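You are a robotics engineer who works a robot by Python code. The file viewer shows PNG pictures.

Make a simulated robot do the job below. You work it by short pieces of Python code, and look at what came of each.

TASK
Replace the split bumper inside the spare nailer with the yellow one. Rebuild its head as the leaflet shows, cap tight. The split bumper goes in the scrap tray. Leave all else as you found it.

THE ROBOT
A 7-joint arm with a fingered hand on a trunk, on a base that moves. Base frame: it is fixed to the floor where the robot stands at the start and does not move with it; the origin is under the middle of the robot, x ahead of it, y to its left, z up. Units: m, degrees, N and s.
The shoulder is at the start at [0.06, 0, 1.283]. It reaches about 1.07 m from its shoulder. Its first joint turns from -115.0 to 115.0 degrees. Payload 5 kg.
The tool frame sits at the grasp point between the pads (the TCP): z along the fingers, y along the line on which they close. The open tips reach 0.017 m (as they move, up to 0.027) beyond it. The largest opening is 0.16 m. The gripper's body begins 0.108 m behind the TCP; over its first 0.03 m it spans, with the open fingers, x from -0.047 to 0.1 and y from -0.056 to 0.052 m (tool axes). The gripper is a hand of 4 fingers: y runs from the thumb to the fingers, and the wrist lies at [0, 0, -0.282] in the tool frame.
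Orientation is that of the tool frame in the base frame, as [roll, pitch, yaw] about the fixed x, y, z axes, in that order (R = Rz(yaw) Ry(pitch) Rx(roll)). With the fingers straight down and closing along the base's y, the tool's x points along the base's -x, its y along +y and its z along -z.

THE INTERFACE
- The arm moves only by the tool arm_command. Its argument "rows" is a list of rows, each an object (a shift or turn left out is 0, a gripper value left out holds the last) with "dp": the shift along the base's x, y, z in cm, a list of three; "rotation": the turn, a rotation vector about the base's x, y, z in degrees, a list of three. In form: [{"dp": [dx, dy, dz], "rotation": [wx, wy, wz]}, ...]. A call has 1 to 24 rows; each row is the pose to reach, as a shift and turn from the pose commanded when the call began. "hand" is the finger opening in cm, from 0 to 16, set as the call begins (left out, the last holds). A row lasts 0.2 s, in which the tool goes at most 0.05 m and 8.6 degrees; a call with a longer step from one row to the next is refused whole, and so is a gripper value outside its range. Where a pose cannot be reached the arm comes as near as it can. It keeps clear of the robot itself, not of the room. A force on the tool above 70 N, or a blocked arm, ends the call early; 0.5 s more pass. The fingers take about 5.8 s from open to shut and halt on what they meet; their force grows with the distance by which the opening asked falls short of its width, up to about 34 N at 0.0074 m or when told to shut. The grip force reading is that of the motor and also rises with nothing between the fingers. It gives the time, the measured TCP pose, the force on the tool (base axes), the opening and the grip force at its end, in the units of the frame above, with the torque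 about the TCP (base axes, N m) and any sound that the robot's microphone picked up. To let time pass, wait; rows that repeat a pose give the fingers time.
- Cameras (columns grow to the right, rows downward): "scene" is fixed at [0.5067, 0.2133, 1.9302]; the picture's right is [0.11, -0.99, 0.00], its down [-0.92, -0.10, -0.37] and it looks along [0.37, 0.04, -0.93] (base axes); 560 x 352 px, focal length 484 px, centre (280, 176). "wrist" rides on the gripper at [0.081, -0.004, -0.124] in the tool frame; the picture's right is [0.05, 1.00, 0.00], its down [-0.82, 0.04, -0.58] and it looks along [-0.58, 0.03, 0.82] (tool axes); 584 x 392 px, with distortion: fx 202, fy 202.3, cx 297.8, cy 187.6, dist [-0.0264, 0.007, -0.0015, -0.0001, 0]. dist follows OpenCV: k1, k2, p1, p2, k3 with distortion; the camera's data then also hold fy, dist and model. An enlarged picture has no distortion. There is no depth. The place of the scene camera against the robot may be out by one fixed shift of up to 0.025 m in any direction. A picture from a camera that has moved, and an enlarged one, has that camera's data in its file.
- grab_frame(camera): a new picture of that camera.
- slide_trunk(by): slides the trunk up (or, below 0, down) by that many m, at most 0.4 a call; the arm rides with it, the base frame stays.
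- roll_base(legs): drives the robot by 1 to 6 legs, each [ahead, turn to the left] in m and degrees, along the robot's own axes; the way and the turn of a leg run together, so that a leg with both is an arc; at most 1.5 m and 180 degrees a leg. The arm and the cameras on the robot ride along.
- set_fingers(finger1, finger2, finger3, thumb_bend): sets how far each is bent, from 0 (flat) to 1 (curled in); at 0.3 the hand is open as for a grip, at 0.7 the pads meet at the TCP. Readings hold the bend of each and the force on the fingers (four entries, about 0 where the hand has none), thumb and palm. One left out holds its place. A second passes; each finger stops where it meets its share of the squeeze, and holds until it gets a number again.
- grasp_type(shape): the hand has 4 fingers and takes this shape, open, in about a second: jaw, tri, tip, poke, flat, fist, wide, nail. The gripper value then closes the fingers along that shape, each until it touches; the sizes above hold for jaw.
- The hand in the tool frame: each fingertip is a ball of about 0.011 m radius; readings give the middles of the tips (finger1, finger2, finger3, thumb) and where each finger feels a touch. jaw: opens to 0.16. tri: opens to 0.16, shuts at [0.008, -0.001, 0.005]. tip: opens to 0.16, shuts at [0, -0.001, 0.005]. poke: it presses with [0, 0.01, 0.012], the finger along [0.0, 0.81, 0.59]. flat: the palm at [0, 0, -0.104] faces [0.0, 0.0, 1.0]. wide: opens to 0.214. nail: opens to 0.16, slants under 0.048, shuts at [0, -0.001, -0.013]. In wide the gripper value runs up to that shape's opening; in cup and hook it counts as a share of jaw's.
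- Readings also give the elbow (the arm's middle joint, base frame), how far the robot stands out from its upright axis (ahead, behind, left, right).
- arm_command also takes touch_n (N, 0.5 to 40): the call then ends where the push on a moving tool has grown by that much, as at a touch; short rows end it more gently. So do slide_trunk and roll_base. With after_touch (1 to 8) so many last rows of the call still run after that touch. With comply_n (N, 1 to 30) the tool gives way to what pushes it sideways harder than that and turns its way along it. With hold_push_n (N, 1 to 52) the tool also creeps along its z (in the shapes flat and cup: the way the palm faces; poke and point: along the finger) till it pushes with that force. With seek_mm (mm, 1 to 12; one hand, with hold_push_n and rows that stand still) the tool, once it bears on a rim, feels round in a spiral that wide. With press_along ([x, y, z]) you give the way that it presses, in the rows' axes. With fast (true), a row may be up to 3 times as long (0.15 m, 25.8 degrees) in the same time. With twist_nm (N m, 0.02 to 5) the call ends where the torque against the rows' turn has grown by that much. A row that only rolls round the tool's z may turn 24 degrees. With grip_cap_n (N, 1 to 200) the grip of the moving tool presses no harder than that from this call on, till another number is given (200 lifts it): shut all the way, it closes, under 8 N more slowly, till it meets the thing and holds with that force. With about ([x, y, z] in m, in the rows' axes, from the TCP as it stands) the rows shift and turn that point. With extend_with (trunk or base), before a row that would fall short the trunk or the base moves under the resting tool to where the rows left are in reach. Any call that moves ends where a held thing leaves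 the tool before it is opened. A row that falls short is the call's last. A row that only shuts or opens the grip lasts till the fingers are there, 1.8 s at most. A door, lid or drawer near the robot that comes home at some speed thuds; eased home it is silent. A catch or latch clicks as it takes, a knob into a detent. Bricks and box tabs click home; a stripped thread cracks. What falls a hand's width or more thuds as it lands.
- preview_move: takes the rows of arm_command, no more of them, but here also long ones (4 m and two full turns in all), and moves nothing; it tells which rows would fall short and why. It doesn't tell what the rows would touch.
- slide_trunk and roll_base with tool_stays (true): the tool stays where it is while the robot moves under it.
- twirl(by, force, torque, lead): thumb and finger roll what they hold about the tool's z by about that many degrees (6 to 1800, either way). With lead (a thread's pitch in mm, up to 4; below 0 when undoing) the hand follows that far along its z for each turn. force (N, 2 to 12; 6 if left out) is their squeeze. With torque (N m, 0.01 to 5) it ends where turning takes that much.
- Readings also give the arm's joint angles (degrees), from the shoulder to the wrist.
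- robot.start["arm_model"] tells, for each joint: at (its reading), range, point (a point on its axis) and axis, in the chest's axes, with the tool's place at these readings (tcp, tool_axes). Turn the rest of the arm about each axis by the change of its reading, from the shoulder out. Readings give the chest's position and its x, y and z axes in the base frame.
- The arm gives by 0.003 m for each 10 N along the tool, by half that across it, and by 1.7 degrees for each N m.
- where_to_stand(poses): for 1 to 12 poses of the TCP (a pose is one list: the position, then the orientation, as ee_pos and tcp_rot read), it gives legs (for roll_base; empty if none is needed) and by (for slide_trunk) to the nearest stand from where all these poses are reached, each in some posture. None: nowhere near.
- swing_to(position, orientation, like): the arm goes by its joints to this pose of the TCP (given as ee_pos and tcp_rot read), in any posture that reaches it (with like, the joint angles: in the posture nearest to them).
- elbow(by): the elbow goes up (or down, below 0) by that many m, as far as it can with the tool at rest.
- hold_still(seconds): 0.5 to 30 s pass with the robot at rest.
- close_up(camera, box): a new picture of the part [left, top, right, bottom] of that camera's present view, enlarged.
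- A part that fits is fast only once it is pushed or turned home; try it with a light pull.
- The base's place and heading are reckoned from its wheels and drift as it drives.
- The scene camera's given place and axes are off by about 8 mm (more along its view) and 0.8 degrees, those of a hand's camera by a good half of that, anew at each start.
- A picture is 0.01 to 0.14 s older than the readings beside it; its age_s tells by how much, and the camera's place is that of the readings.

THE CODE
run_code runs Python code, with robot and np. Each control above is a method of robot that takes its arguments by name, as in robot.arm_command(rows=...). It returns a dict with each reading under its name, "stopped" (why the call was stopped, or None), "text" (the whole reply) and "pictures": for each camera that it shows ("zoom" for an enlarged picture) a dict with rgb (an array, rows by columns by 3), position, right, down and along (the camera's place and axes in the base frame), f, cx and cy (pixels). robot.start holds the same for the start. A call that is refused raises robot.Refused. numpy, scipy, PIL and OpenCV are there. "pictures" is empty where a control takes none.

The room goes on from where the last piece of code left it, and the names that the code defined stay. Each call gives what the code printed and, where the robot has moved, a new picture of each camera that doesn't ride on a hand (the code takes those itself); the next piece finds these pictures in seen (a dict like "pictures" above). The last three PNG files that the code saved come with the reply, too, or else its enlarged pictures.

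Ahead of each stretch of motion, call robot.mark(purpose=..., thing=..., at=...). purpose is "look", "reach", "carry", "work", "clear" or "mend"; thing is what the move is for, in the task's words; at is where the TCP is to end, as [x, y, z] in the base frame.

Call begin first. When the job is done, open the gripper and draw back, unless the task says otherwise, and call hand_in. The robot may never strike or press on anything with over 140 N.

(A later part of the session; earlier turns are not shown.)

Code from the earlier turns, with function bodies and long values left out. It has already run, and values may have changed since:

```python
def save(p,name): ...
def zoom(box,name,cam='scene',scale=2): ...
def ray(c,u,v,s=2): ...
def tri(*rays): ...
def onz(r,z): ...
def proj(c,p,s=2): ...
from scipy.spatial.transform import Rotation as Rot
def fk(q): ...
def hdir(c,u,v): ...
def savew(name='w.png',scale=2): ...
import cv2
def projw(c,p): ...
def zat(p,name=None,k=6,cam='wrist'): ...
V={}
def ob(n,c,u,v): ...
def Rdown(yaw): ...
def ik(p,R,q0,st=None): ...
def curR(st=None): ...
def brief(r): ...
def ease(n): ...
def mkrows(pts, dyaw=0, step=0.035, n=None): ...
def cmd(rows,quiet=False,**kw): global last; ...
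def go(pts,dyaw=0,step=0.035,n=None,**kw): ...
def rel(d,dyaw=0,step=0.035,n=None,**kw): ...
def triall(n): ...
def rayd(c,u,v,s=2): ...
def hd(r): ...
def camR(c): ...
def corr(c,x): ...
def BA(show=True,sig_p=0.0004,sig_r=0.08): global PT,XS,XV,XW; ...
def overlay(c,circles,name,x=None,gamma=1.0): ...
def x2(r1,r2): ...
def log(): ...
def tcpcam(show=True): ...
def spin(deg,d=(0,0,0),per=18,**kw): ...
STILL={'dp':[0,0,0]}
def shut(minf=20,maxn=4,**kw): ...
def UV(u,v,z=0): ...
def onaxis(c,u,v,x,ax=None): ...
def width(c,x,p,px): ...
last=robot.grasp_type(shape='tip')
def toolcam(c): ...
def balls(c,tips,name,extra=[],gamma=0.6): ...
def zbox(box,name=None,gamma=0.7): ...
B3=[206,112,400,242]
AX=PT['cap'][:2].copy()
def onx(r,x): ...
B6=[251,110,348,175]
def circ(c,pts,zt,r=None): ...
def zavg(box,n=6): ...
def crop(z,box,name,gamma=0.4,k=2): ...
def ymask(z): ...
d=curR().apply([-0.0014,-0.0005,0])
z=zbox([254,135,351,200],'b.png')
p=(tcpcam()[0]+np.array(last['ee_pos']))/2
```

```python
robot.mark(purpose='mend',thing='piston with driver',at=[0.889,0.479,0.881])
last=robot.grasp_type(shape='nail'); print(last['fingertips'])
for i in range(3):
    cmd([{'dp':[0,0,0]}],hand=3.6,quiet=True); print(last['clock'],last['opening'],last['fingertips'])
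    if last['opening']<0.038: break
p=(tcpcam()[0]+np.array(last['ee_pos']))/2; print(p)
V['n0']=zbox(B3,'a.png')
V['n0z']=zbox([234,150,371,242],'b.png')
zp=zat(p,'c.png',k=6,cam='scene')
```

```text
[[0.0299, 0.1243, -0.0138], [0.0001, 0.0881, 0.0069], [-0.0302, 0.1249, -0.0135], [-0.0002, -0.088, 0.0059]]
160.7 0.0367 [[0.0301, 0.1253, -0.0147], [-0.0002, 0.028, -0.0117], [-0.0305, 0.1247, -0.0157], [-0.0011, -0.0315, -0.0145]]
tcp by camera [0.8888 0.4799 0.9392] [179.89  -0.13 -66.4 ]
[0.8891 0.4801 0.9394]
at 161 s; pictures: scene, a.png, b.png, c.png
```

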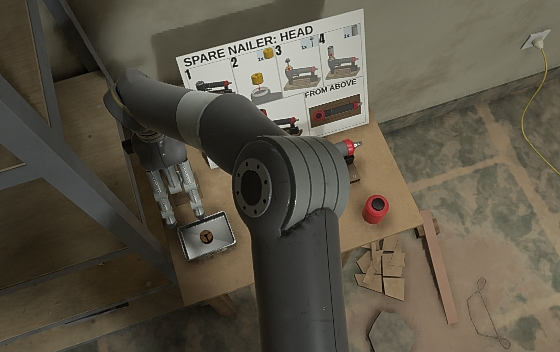

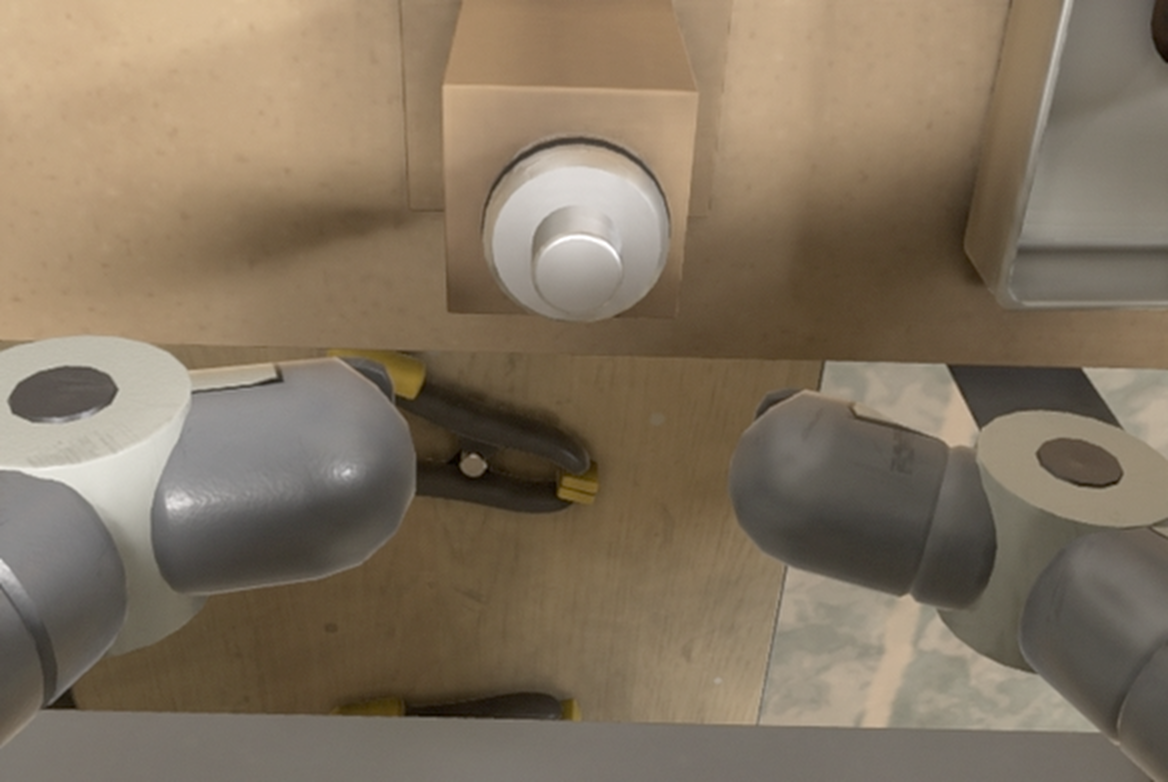

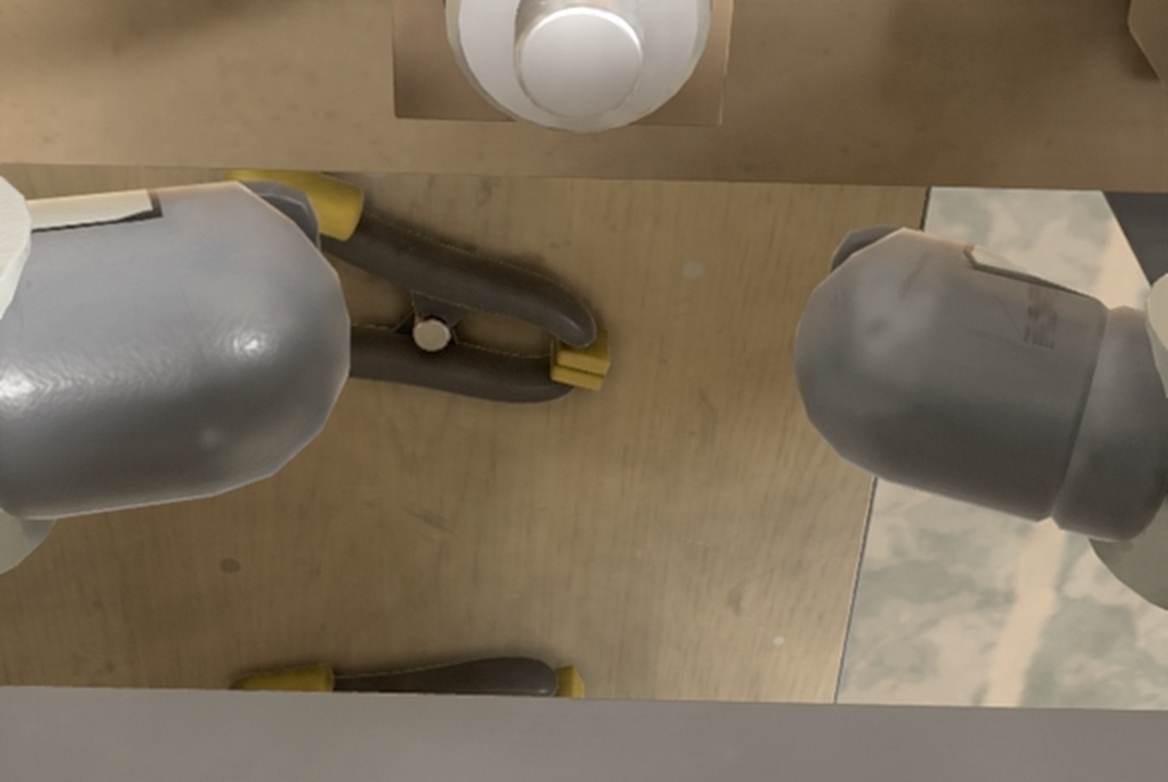

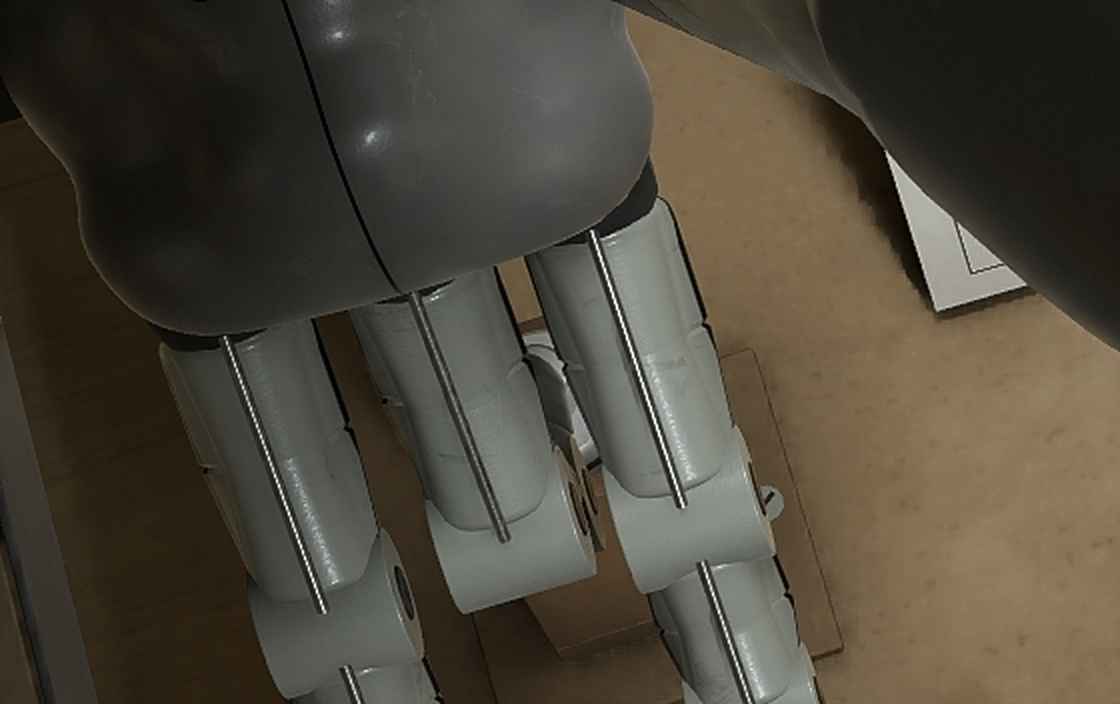

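```python
z=V['n0z']; tc=corr(toolcam(z),XW)
for n,uv in [('t nail corner',(316,215)),('t nail side',(270,183)),('f nail corner',(836,252)),('f nail side',(870,229))]:
    print(n,[onx(ray(tc,*uv),x) for x in (0.004,0.006,0.008)])
print('t pad',onx(ray(tc,351,345),0),'f pad',onx(ray(tc,795,360),0))
z=V['n0']; tc=corr(toolcam(z),XW)
print('t joint',onx(ray(tc,63,394),0.013),'f joint',onx(ray(tc,1080,463),0.011))
zb_=0.9394-0.8801
Cb=np.array([onz(ray(tc,*uv),zb_) for uv in [(443,85),(699,92),(679,318),(448,312)]]); print(Cb,Cb.mean(0))
print('disc',circ(V['p3'],[(617,357),(443,510),(783,515),(495,402),(735,402)],zb_-0.012))
print(p[2]-0.8801)
```

```text
t nail corner [array([ 0.004 , -0.0228, -0.0024]), array([ 0.006 , -0.0224, -0.0056]), array([ 0.008 , -0.0219, -0.0088])]
t nail side [array([ 0.004 , -0.0273,  0.0025]), array([ 0.006 , -0.0268, -0.0008]), array([ 0.008 , -0.0263, -0.0041])]
f nail corner [array([ 0.004 ,  0.0215, -0.0046]), array([ 0.006 ,  0.0207, -0.0077]), array([ 0.008 ,  0.02  , -0.0109])]
f nail side [array([ 0.004 ,  0.025 , -0.0007]), array([ 0.006 ,  0.0241, -0.0039]), array([ 0.008 ,  0.0233, -0.0071])]
t pad [ 0.     -0.0186 -0.0154] f pad [ 0.      0.0173 -0.0149]
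t joint [ 0.013  -0.054  -0.0221] f joint [ 0.011   0.0517 -0.0236]
[[ 0.0198 -0.0214  0.0593]
 [ 0.0208  0.0184  0.0593]
 [-0.0191  0.0197  0.0593]
 [-0.02   -0.0206  0.0593]] [ 0.0004 -0.001   0.0593]
disc (array([-0.001 ,  0.0005,  0.0473]), 0.01331, np.float64(4e-05))
0.059318834362872
at 161 s; pictures: none, as the robot has not moved
```

```python
robot.mark(purpose='mend',thing='piston with driver',at=[0.8895,0.4805,0.894])
last=robot.grasp_type(shape='tip')
R0=curR(); d=R0.apply([-0.0008,-0.0004,0]); rv=R0.apply([1,0,0])*-2.2; print(d,rv)
rows=[{'dp':[float(d[0]*100*e),float(d[1]*100*e),float(-3.5*e)],'rotation':[float(x*e) for x in rv]} for e in ease(15)]
cmd(rows,hand=3.4)
p=(tcpcam()[0]+np.array(last['ee_pos']))/2; print(p)
B6c=[254,135,351,200]
z=zbox(B6c,'b.png')
```

```text
[ 0.      0.0009 -0.    ] [-0.8808  2.016  -0.0038]
stopped: None
{'clock': 165.0, 'ee_pos': [0.8895, 0.4816, 0.9038], 'tcp_rot': [177.5, 0.0, -66.4], 'ft_force': [0.3, 0.0, 0.0], 'torque': [0.02, -0.01, 0.0], 'opening': 0.0356, 'grip_force': 0.0, 'shape': 'tip', 'finger forces': [0.0, 0.1, 0.0, 0.0, 0.0, 0.0], 'fingertips': [[0.0303, 0.1234, -0.0153], [0.0006, 0.0278, 0.0065], [-0.0306, 0.1236, -0.0152], [-0.0005, -0.0291, 0.0039]], 'joint angles': [21.3, 68.2, 39.4, 75.3, -63.3, 64.5, -164.8], 'elbow': [0.6993, 0.2207, 1.3981]}
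  >> joints allow a turn about the tool's z of: [360.0, -10.0]
tcp by camera [0.8891 0.4817 0.9021] [177.71   0.02 -66.38]
[0.8893 0.4817 0.9029]
at 165 s; pictures: scene, b.png
```

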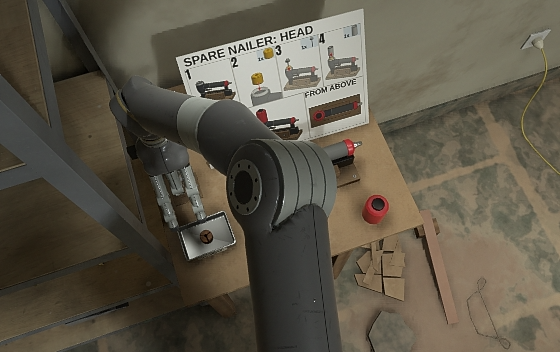

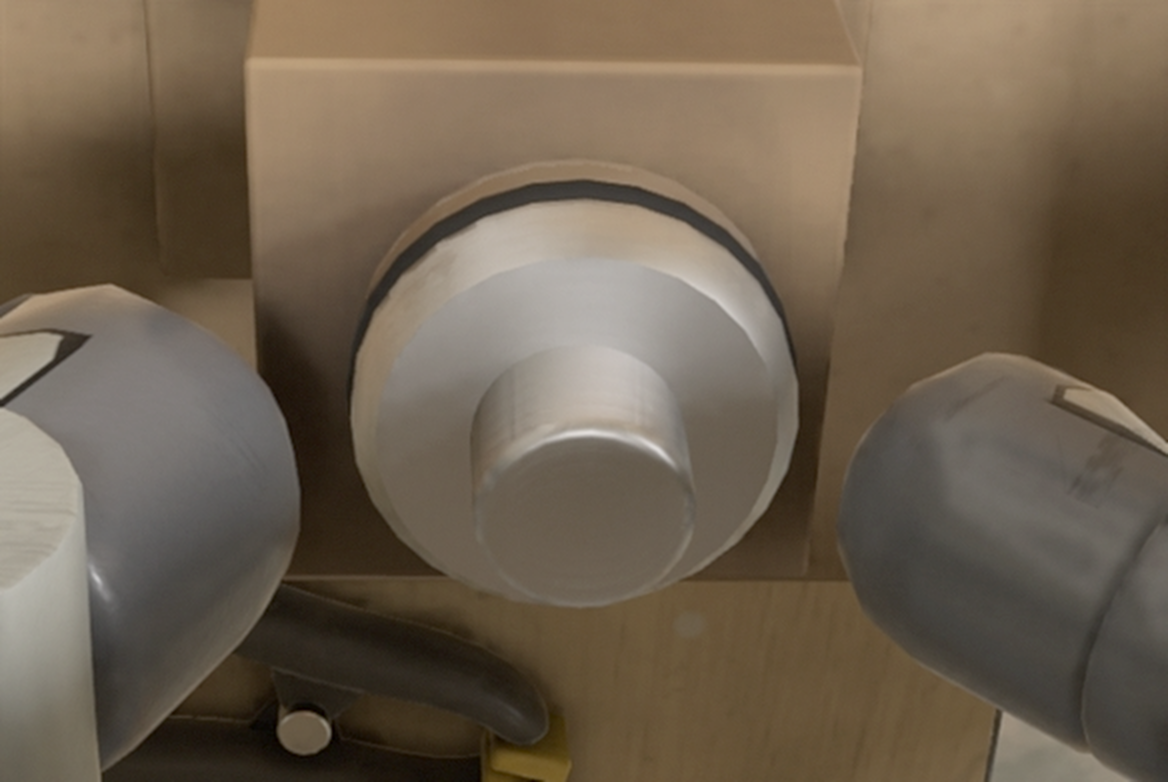

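```python
ROLL=Rot.identity()
_tc0=toolcam if '_tc0' not in globals() else _tc0
def toolcam(c):
    d=_tc0(c)
    for k in ('position','right','down','along'): d[k]=ROLL.apply(d[k])
    return d
ROLL=Rot.from_rotvec([np.radians(-2.35),0,0])
def levR(): return Rdown(last['tcp_rot'][2])
print((levR().inv()*curR()).as_rotvec(degrees=True))
tc=corr(toolcam(z),XW)
for zb_ in (0.022,0.023,0.024):
    Cb=np.array([onz(ray(tc,*uv),zb_) for uv in [(246,61),(861,66),(804,578),(265,577)]]); print(Cb.mean(0),np.linalg.norm(Cb[0]-Cb[1]))
    print('disc',circ(z,[(580,258),(377,425),(777,430),(440,305),(715,307)],zb_-0.012))
print('pinch',ROLL.apply([0,-0.001,0.005]))
```

```text
[-2.5  0.   0. ]
[ 0.0019 -0.0013  0.022 ] 0.03956136758986515
disc (array([0.001 , 0.0002, 0.01  ]), 0.01306, np.float64(0.00017))
[ 0.0014 -0.0012  0.023 ] 0.039828581301345506
disc (array([0.0004, 0.0003, 0.011 ]), 0.01316, np.float64(0.00017))
[ 0.0008 -0.0012  0.024 ] 0.04009579501282587
disc (array([-0.0002,  0.0004,  0.012 ]), 0.01325, np.float64(0.00017))
pinch [ 0.     -0.0008  0.005 ]
at 165 s; pictures: none, as the robot has not moved
```

```python
d=levR().apply([0.0001,-0.0007,0])
rel([[d[0],d[1],-0.003],[d[0],d[1],-0.012]],n=5,hand=3.2)
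p=(tcpcam()[0]+np.array(last['ee_pos']))/2; print(p)
z=zbox(B6c,'a.png')
```

```text
stopped: None
{'clock': 166.3, 'ee_pos': [0.8899, 0.4811, 0.8925], 'tcp_rot': [177.7, 0.0, -66.4], 'ft_force': [1.2, -0.4, 1.1], 'torque': [0.0, -0.03, 0.03], 'opening': 0.0329, 'grip_force': 0.0, 'shape': 'tip', 'finger forces': [0.0, 0.7, 0.0, 0.0, 0.7, 0.0], 'fingertips': [[0.0305, 0.1249, -0.0148], [0.0003, 0.0263, 0.0063], [-0.03, 0.1253, -0.0149], [0.0009, -0.0284, 0.0039]], 'joint angles': [20.9, 69.2, 39.0, 74.6, -63.4, 63.9, -164.6], 'elbow': [0.6984, 0.225, 1.392]}
  >> touch: [-, [-0.0004, 0.0203, 0.0139], -, [-0.0005, -0.0197, 0.0115]]
  >> joints allow a turn about the tool's z of: [360.0, -10.0]
tcp by camera [0.8902 0.4811 0.893 ] [177.67  -0.04 -66.34]
[0.8901 0.4811 0.8927]
at 166 s; pictures: scene, a.png
```

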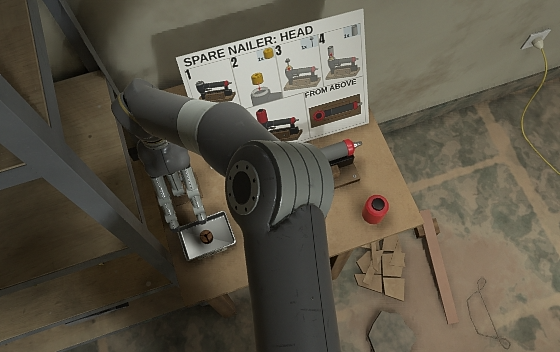

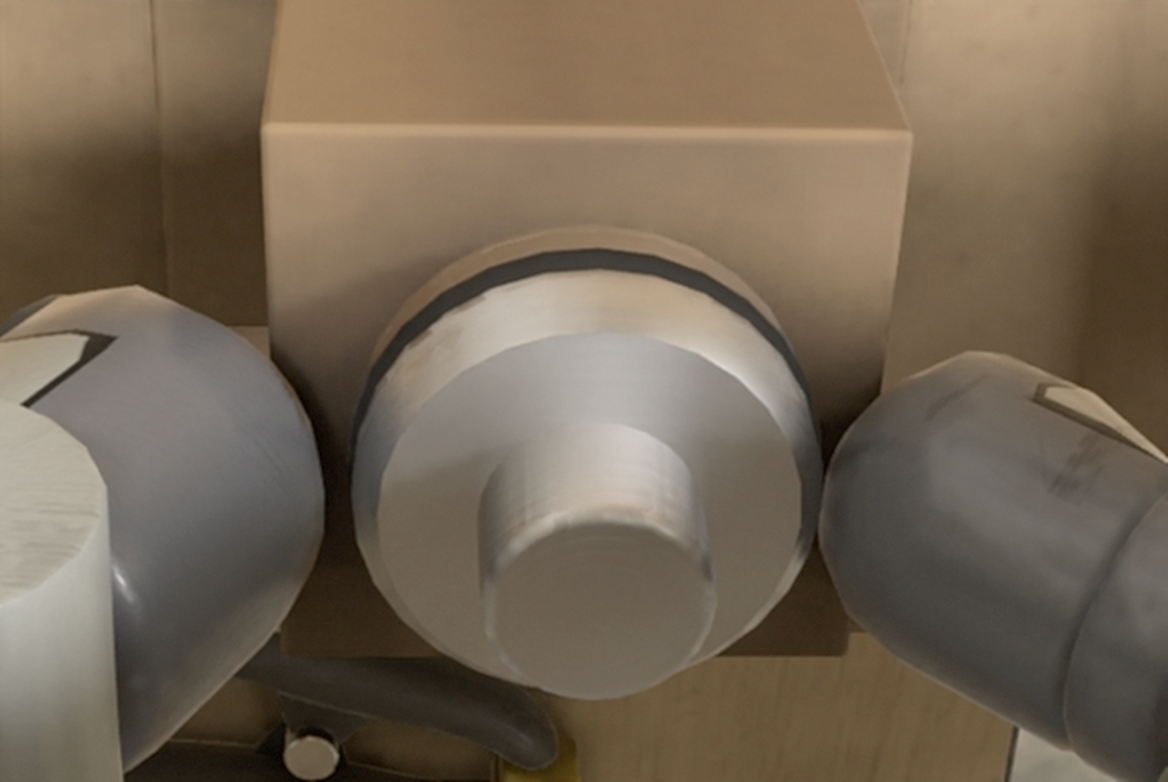

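```python
cmd([{'dp':[0,0,-0.08]}]*5,hand=0,grip_cap_n=14)
p=(tcpcam()[0]+np.array(last['ee_pos']))/2; print(p); PG2=p
V['p4z']=zbox(B6c,'a.png')
if last['grip_force']>6:
    robot.mark(purpose='carry',thing='piston with driver',at=[float(AX[0]),float(AX[1]),0.970])
    rel([0,0,0.045],n=8,hand=0)
    p=(tcpcam()[0]+np.array(last['ee_pos']))/2; print(p)
    V['p5z']=zbox(B6c,'b.png')
    V['p5']=zbox(B6,'c.png')
```

```text
stopped: None
{'clock': 167.5, 'ee_pos': [0.8896, 0.4804, 0.8938], 'tcp_rot': [177.7, 0.0, -66.4], 'ft_force': [-0.5, 0.5, 3.7], 'torque': [-0.05, 0.02, 0.0], 'opening': 0.0311, 'grip_force': 4.7, 'shape': 'tip', 'finger forces': [0.0, 3.8, 0.1, 0.0, 3.6, 0.1], 'fingertips': [[0.03, 0.1137, -0.0055], [-0.0005, 0.0231, 0.0055], [-0.0296, 0.1168, -0.0082], [-0.0006, -0.0272, 0.0036]], 'joint angles': [20.9, 69.1, 39.0, 74.8, -63.4, 63.8, -164.5], 'elbow': [0.6984, 0.225, 1.392]}
  >> mean force: [0.72, 0.17, 3.29]
  >> touch: [-, [0.0003, 0.0182, 0.0118], -, [0.0004, -0.0198, 0.011]]
  >> joints allow a turn about the tool's z of: [360.0, -10.0]
tcp by camera [0.8893 0.4814 0.8941] [177.7    0.13 -66.4 ]
[0.8895 0.4809 0.894 ]
at 168 s; pictures: scene, a.png
```

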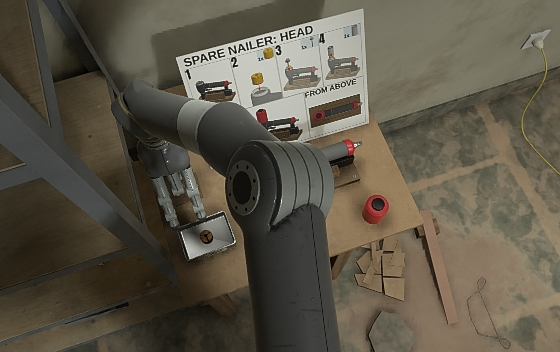

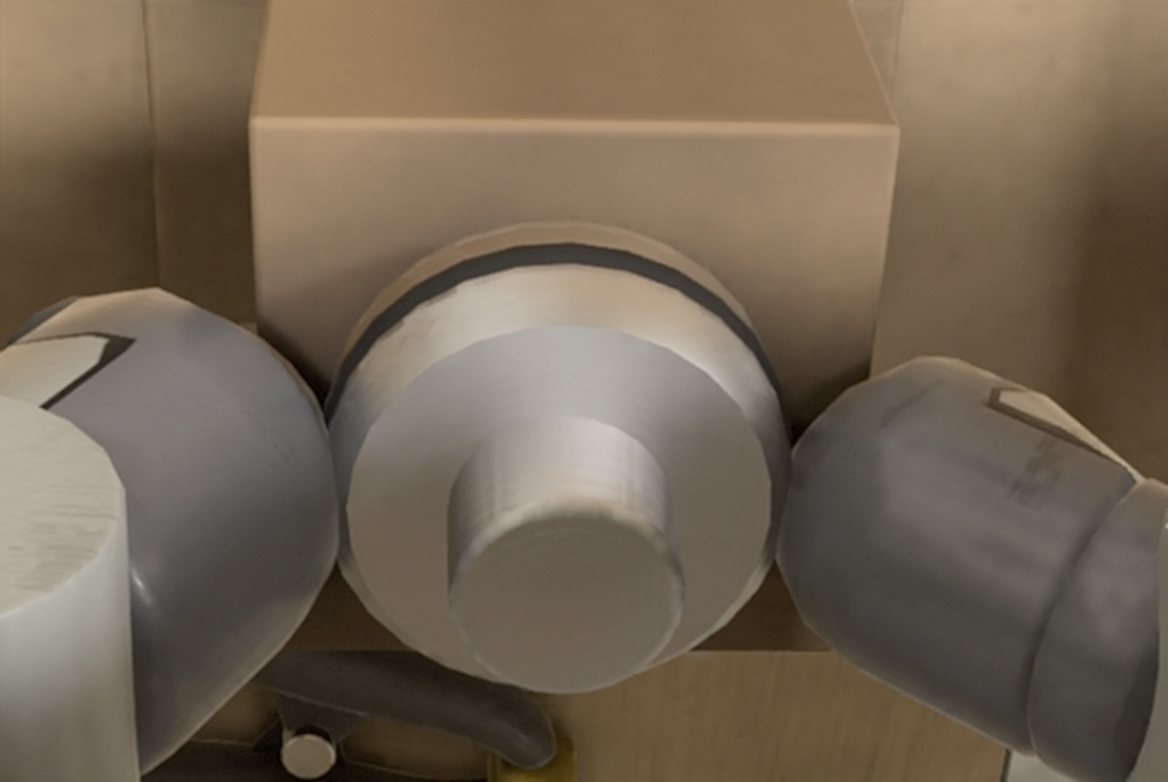

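```python
cmd([STILL],hand=0)
p=(tcpcam()[0]+np.array(last['ee_pos']))/2; print(p); PG2=p
V['p4z']=zbox(B6c,'a.png')
```

```text
stopped: None
{'clock': 167.8, 'ee_pos': [0.8896, 0.4804, 0.8938], 'tcp_rot': [177.7, 0.0, -66.4], 'ft_force': [0.5, -0.6, 3.1], 'torque': [0.0, 0.03, -0.02], 'opening': 0.0311, 'grip_force': 4.6, 'shape': 'tip', 'finger forces': [0.0, 3.7, 0.0, 0.0, 3.6, 0.1], 'fingertips': [[0.03, 0.1137, -0.0055], [-0.0005, 0.0231, 0.0055], [-0.0296, 0.1168, -0.0082], [-0.0006, -0.0272, 0.0036]], 'joint angles': [20.9, 69.1, 39.0, 74.8, -63.4, 63.8, -164.5], 'elbow': [0.6984, 0.225, 1.392]}
  >> mean force: [0.61, -0.02, 3.17]
  >> touch: [-, [0.0001, 0.018, 0.0117], -, [0.0003, -0.0212, 0.0105]]
  >> joints allow a turn about the tool's z of: [360.0, -10.0]
tcp by camera [0.8894 0.4814 0.8941] [177.7    0.12 -66.4 ]
[0.8895 0.4809 0.894 ]
at 168 s; pictures: scene, a.png
```

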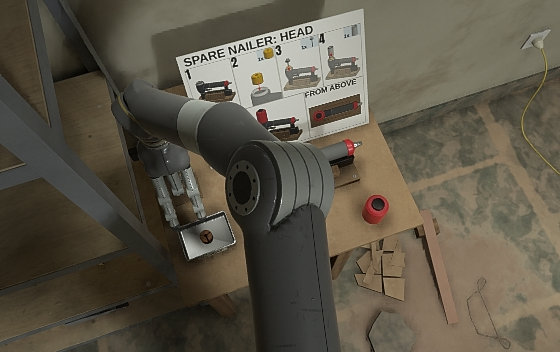

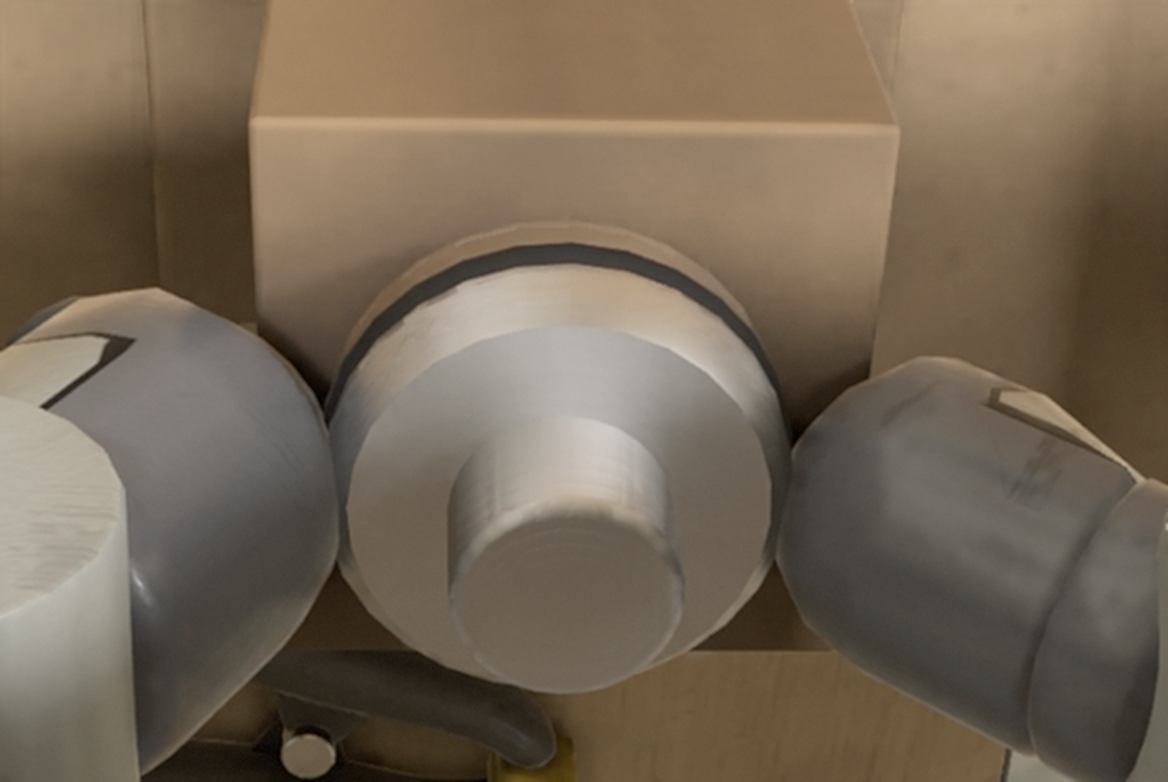

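```python
robot.mark(purpose='carry',thing='piston with driver',at=[float(AX[0]),float(AX[1]),0.970])
rows=[{'dp':[0,0,h]} for h in (0.05,0.1,0.15,0.2,0.25,0.3,0.4,0.6,0.9,1.3,1.7,2.0)]
cmd(rows,hand=0,grip_cap_n=10)
p=(tcpcam()[0]+np.array(last['ee_pos']))/2; print(p)
V['p5z']=zbox(B6c,'a.png')
```

```text
stopped: None
{'clock': 170.7, 'ee_pos': [0.8901, 0.4807, 0.9132], 'tcp_rot': [177.7, 0.0, -66.4], 'ft_force': [0.3, -0.5, -0.2], 'torque': [0.0, -0.03, -0.01], 'opening': 0.0266, 'grip_force': 10.2, 'shape': 'tip', 'finger forces': [0.1, 7.8, 0.1, 0.0, 7.9, 0.0], 'fingertips': [[0.0296, 0.0944, 0.0057], [0.0003, 0.0226, 0.006], [-0.0293, 0.0984, 0.0024], [-0.0006, -0.025, 0.004]], 'joint angles': [21.3, 67.3, 39.4, 75.5, -62.8, 65.1, -165.3], 'elbow': [0.6944, 0.2217, 1.4026]}
  >> touch: [-, [-0.0002, 0.0138, 0.0056], -, [0.0013, -0.0154, 0.0042]]
  >> joints allow a turn about the tool's z of: [360.0, -10.0]
tcp by camera [0.8891 0.4809 0.9115] [177.65   0.1  -66.45]
[0.8896 0.4808 0.9124]
at 171 s; pictures: scene, a.png
```

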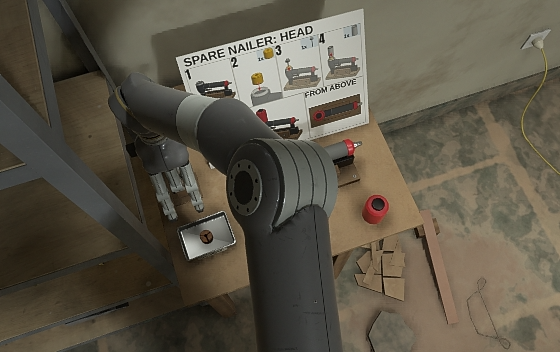

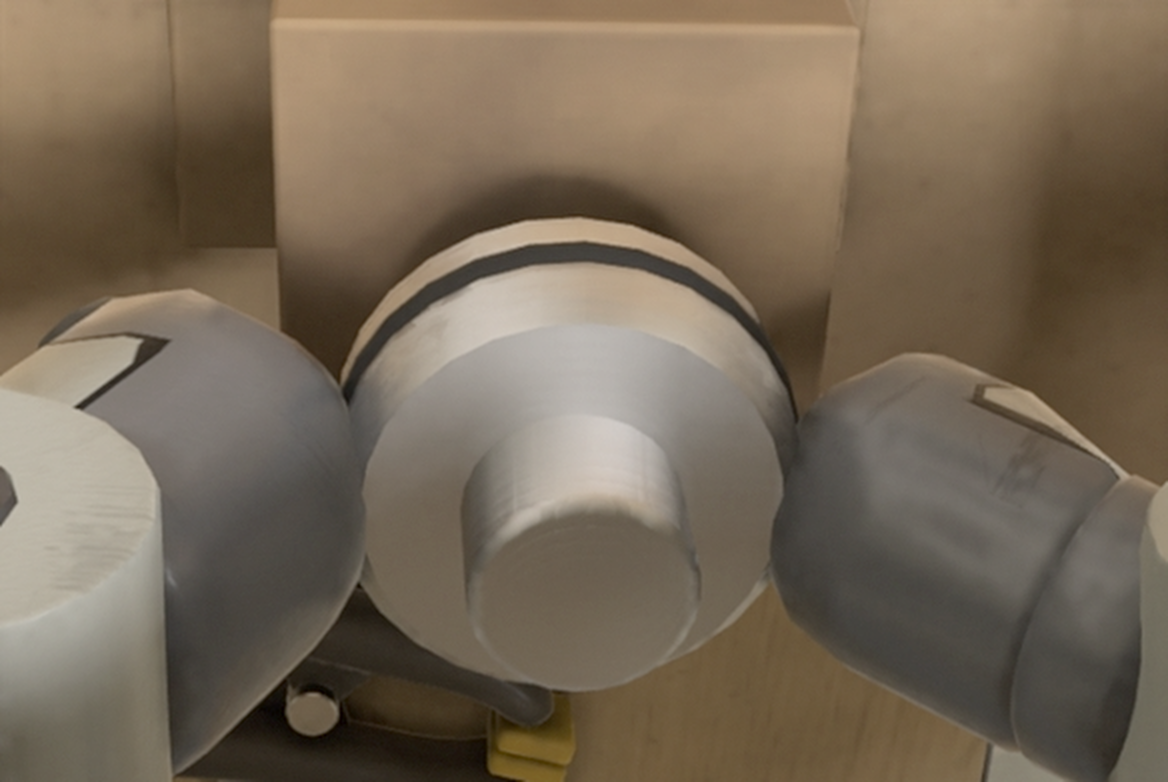

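```python
rel([0,0,0.04],n=6)
z=zbox(B6c,'a.png')
def shift(a,b,box):
    A=np.asarray(a['rgb'],np.float32).mean(2); B=np.asarray(b['rgb'],np.float32).mean(2)
    x0,y0,x1,y1=[v//2 for v in box]; m=cv2.matchTemplate(cv2.resize(B[y0-10:y1+10,x0-10:x1+10],None,fx=4,fy=4),cv2.resize(A[y0:y1,x0:x1],None,fx=4,fy=4),cv2.TM_CCOEFF_NORMED)
    _,mx,_,l=cv2.minMaxLoc(m); return (np.array(l)-40)/2,mx
print(shift(V['p5z'],z,[400,235,740,330]))
V['p6']=zbox(B6,'c.png')
```

```text
stopped: None
{'clock': 172.2, 'ee_pos': [0.8894, 0.4817, 0.9524], 'tcp_rot': [177.7, 0.0, -66.4], 'ft_force': [-1.3, -0.6, -0.6], 'torque': [-0.01, -0.01, -0.01], 'opening': 0.0266, 'grip_force': 10.4, 'shape': 'tip', 'finger forces': [0.1, 7.8, 0.0, 0.0, 7.8, 0.0], 'fingertips': [[0.0296, 0.0944, 0.0057], [0.0002, 0.0223, 0.0049], [-0.0299, 0.0956, 0.0044], [-0.0006, -0.025, 0.004]], 'joint angles': [21.9, 63.4, 40.4, 76.5, -61.5, 68.1, -167.1], 'elbow': [0.6853, 0.2173, 1.4275]}
  >> touch: [-, [0.0, 0.0134, 0.0059], -, [0.0013, -0.0148, 0.0051]]
  >> joints allow a turn about the tool's z of: [360.0, 0.0]
(array([-0.5,  0. ]), 0.9835538268089294)
at 172 s; pictures: scene, a.png, c.png
```

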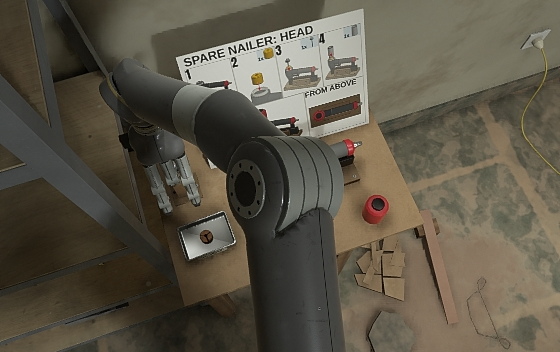

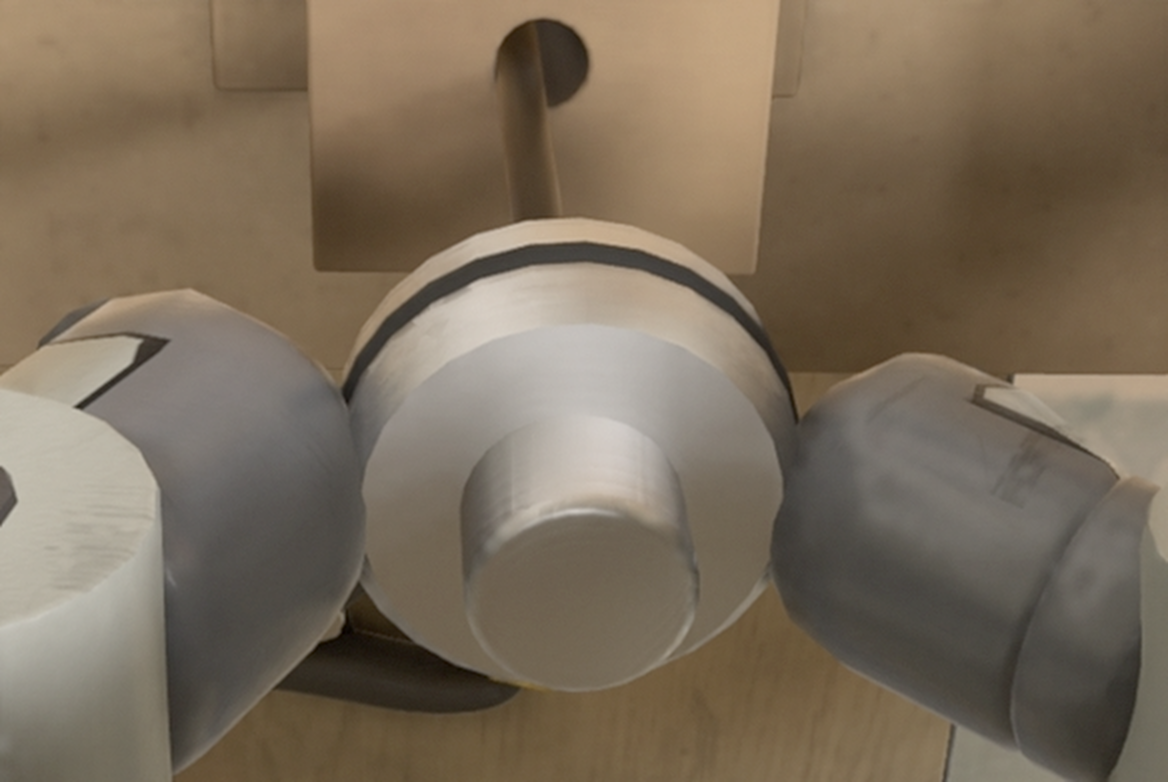

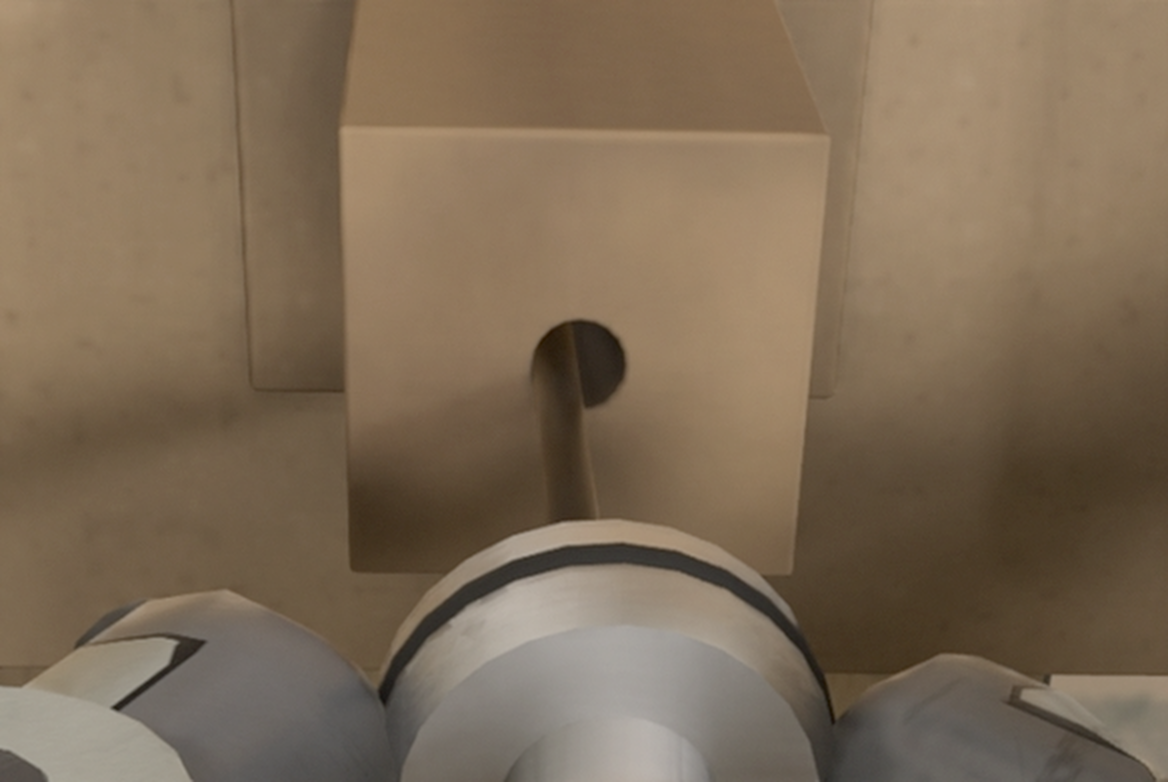

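```python
tc=corr(toolcam(V['p6']),XW)
a=onz(ray(tc,557,365),0.0723); b=circ(z,[(580,324),(363,495),(783,500),(430,372),(720,375)],0.0025); print(a,b)
tilt=np.degrees(np.arctan2(a[1]-b[0][1],a[2]-b[0][2])); print(tilt)
def rows_to(pts,R1,step=0.03,n=None,p0=None,delay=0.0):
    p0=np.array(last['ee_pos']) if p0 is None else p0
    rv=(R1*RC.inv()).as_rotvec(degrees=True)
    rows=mkrows(np.array(pts,float).reshape(-1,3)-p0,np.linalg.norm(rv),step,n)
    for r,e in zip(rows,ease(len(rows))): r['rotation']=[float(x*e) for x in rv]
    return rows
RC=Rdown(-66.4)*ROLL
newroll=-2.35-tilt; ROLL=Rot.from_rotvec([np.radians(newroll),0,0]); print(newroll)
p=(tcpcam()[0]+np.array(last['ee_pos']))/2
tgt=np.array([*AX,1.054])-Rdown(-94.7).apply([0,-0.0007,0])
rows=rows_to([[p[0]-0.001,p[1]-0.0005,1.005],[0.902,0.39,1.062],[tgt[0],tgt[1]+0.012,1.062],tgt],Rdown(-94.7)*ROLL,step=0.026,p0=p)
cmd(rows)
p=(tcpcam()[0]+np.array(last['ee_pos']))/2; print(p)
V['p7']=zbox(B6,'a.png',gamma=0.6)
z=zbox(B6c); print(shift(V['p5z'],z,[400,235,740,330]))
zp=zat([*AX,0.98],'c.png',k=6,cam='scene')
```

```text
[ 0.0013 -0.0012  0.0723] (array([ 0.0002, -0.0003,  0.0025]), 0.01322, np.float64(0.00014))
-0.7317634219860086
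-1.6182365780139913
tcp by camera [0.8911 0.4814 0.9518] [177.68  -0.04 -66.35]
stopped: None
{'clock': 175.7, 'ee_pos': [0.9192, 0.2498, 1.0532], 'tcp_rot': [178.2, 0.0, -94.7], 'ft_force': [-0.7, 0.9, -0.3], 'torque': [0.0, -0.04, -0.01], 'opening': 0.0266, 'grip_force': 9.8, 'shape': 'tip', 'finger forces': [0.0, 7.7, 0.1, 0.1, 7.8, 0.0], 'fingertips': [[0.0296, 0.0944, 0.0057], [0.0, 0.0224, 0.0068], [-0.0299, 0.0956, 0.0044], [-0.0006, -0.025, 0.004]], 'joint angles': [47.6, 47.1, 41.6, 90.3, -53.0, 68.0, -161.1], 'elbow': [0.6267, 0.0768, 1.5262]}
  >> touch: [-, [-0.0007, 0.0142, 0.0057], -, [0.001, -0.0154, 0.0037]]
  >> joints allow a turn about the tool's z of: [360.0, -10.0]
tcp by camera [0.9196 0.2512 1.0544] [178.23   0.02 -94.65]
[0.9194 0.2505 1.0538]
(array([-1. ,  0.5]), 0.5433428883552551)
at 176 s; pictures: scene, a.png, c.png
```

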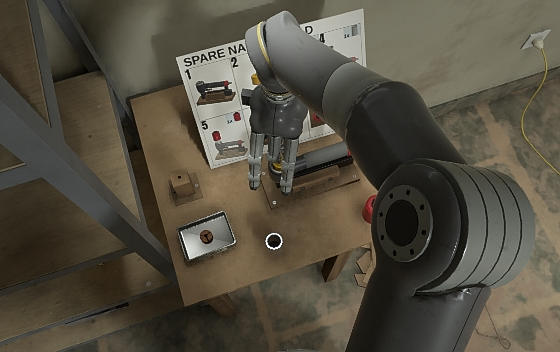

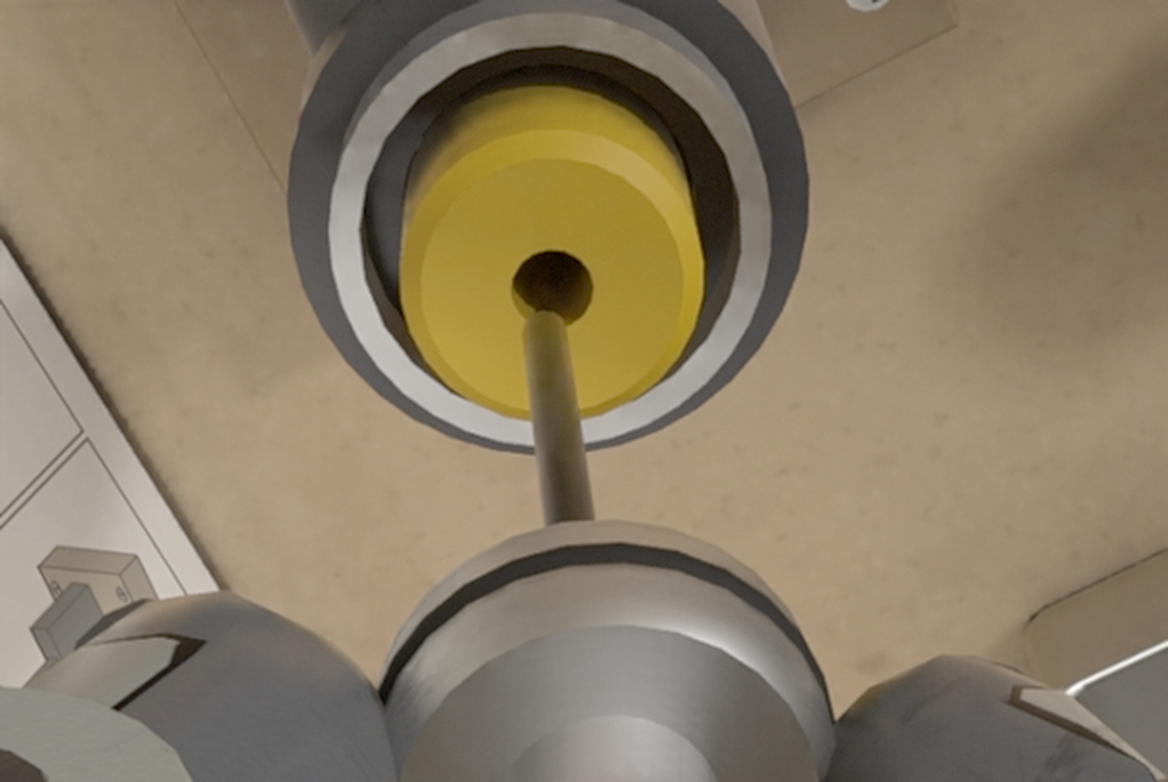

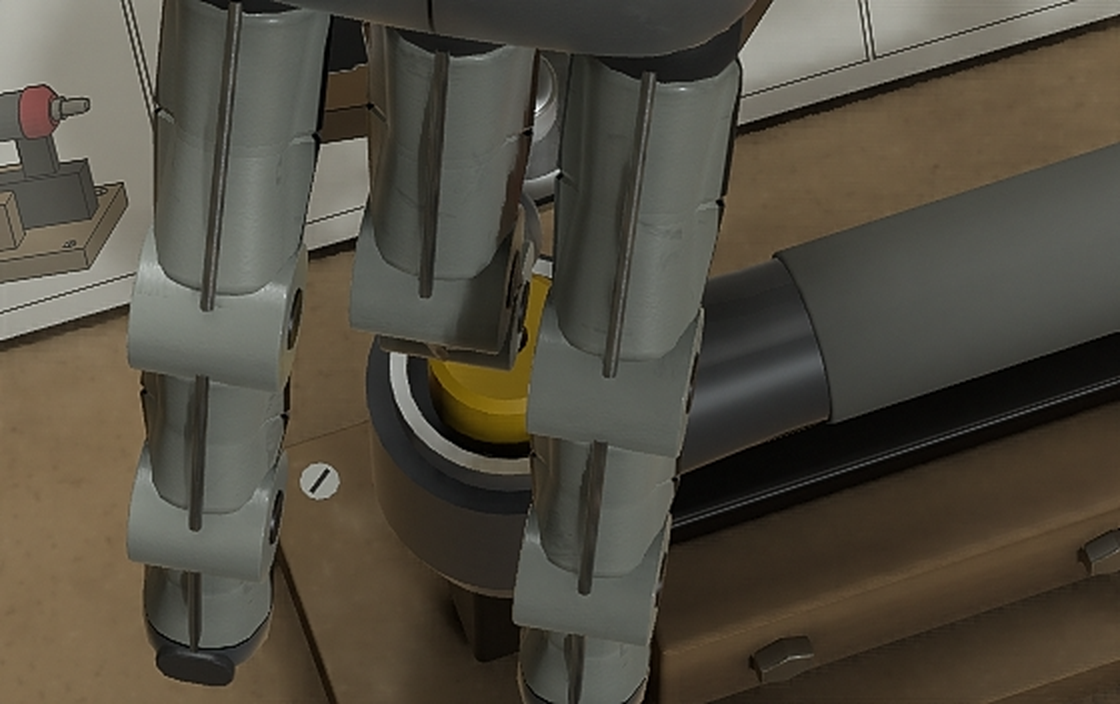

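```python
ROLL=Rot.identity()
for zt in (0.081,0.082,0.083): print('first grip tip',onz(ray(corr(toolcam(V['p_blk']),XW),582.5,341),zt))
print('first grip disc',circ(V['p_grip'],[(570,318),(468,405),(672,408),(500,342),(640,343)],0.0002))
ROLL=Rot.from_rotvec([np.radians(-1.75),0,0])
z=V['p7']; tc=corr(toolcam(z),XW)
for zt in (0.083,0.084,0.085): print('tip',onz(ray(tc,545,329),zt))
print('hole',onz(ray(tc,552.5,289),1.0538-0.9563))
print('neck',circ(z,[(328,225),(772,225),(552,12),(400,70),(705,72),(520,446)],1.0538-0.9437))
print('disc',circ(V['p5z'],[(580,324),(363,495),(783,500),(430,372),(720,375)],0.0022))
```

```text
first grip tip [ 0.0001 -0.0019  0.081 ]
first grip tip [-0.0003 -0.0019  0.082 ]
first grip tip [-0.0007 -0.0019  0.083 ]
first grip disc (array([-0.0005, -0.001 ,  0.0002]), 0.01275, np.float64(0.00011))
tip [ 0.0003 -0.0028  0.083 ]
tip [-0.0001 -0.0028  0.084 ]
tip [-0.0005 -0.0027  0.085 ]
hole [-0.0013 -0.0017  0.0975]
neck (array([-0.0012, -0.0017,  0.1101]), 0.02205, np.float64(4e-05))
disc (array([ 0.0004, -0.0004,  0.0022]), 0.01318, np.float64(0.00011))
at 176 s; pictures: none, as the robot has not moved
```

```python
d=levR().apply([-0.0011,-0.0007,0]); rv=levR().apply([1,0,0])*-1.4
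rows=[{'dp':[float(d[0]*100*min(1,k/2)),float(d[1]*100*min(1,k/2)),-h],'rotation':[float(x*min(1,k/2)) for x in rv]} for k,h in enumerate([0.2,0.5,0.9,1.3,1.7,2.1,2.4],1)]
cmd(rows,touch_n=1.2)
ROLL=Rot.from_rotvec([np.radians(-3.15),0,0])
p=(tcpcam()[0]+np.array(last['ee_pos']))/2; print(p)
z=zbox(B6,'a.png',gamma=0.5)
```

```text
stopped: None
{'clock': 177.5, 'ee_pos': [0.9206, 0.2506, 1.0293], 'tcp_rot': [177.1, -0.2, -94.7], 'ft_force': [0.4, 0.1, 0.6], 'torque': [0.0, -0.01, 0.0], 'opening': 0.0266, 'grip_force': 10.1, 'shape': 'tip', 'finger forces': [0.0, 7.7, 0.0, 0.0, 7.7, 0.1], 'fingertips': [[0.0296, 0.0944, 0.0057], [0.0, 0.0224, 0.0068], [-0.0299, 0.0956, 0.0044], [-0.0006, -0.025, 0.004]], 'joint angles': [46.3, 49.9, 40.2, 89.0, -53.6, 67.4, -160.6], 'elbow': [0.6393, 0.0808, 1.5112]}
  >> touch: [-, [0.0002, 0.0137, 0.0057], -, [0.0008, -0.0153, 0.0039]]
  >> joints allow a turn about the tool's z of: [360.0, -10.0]
tcp by camera [0.9202 0.2506 1.0296] [177.13  -0.25 -94.63]
[0.9204 0.2506 1.0294]
at 178 s; pictures: scene, a.png
```

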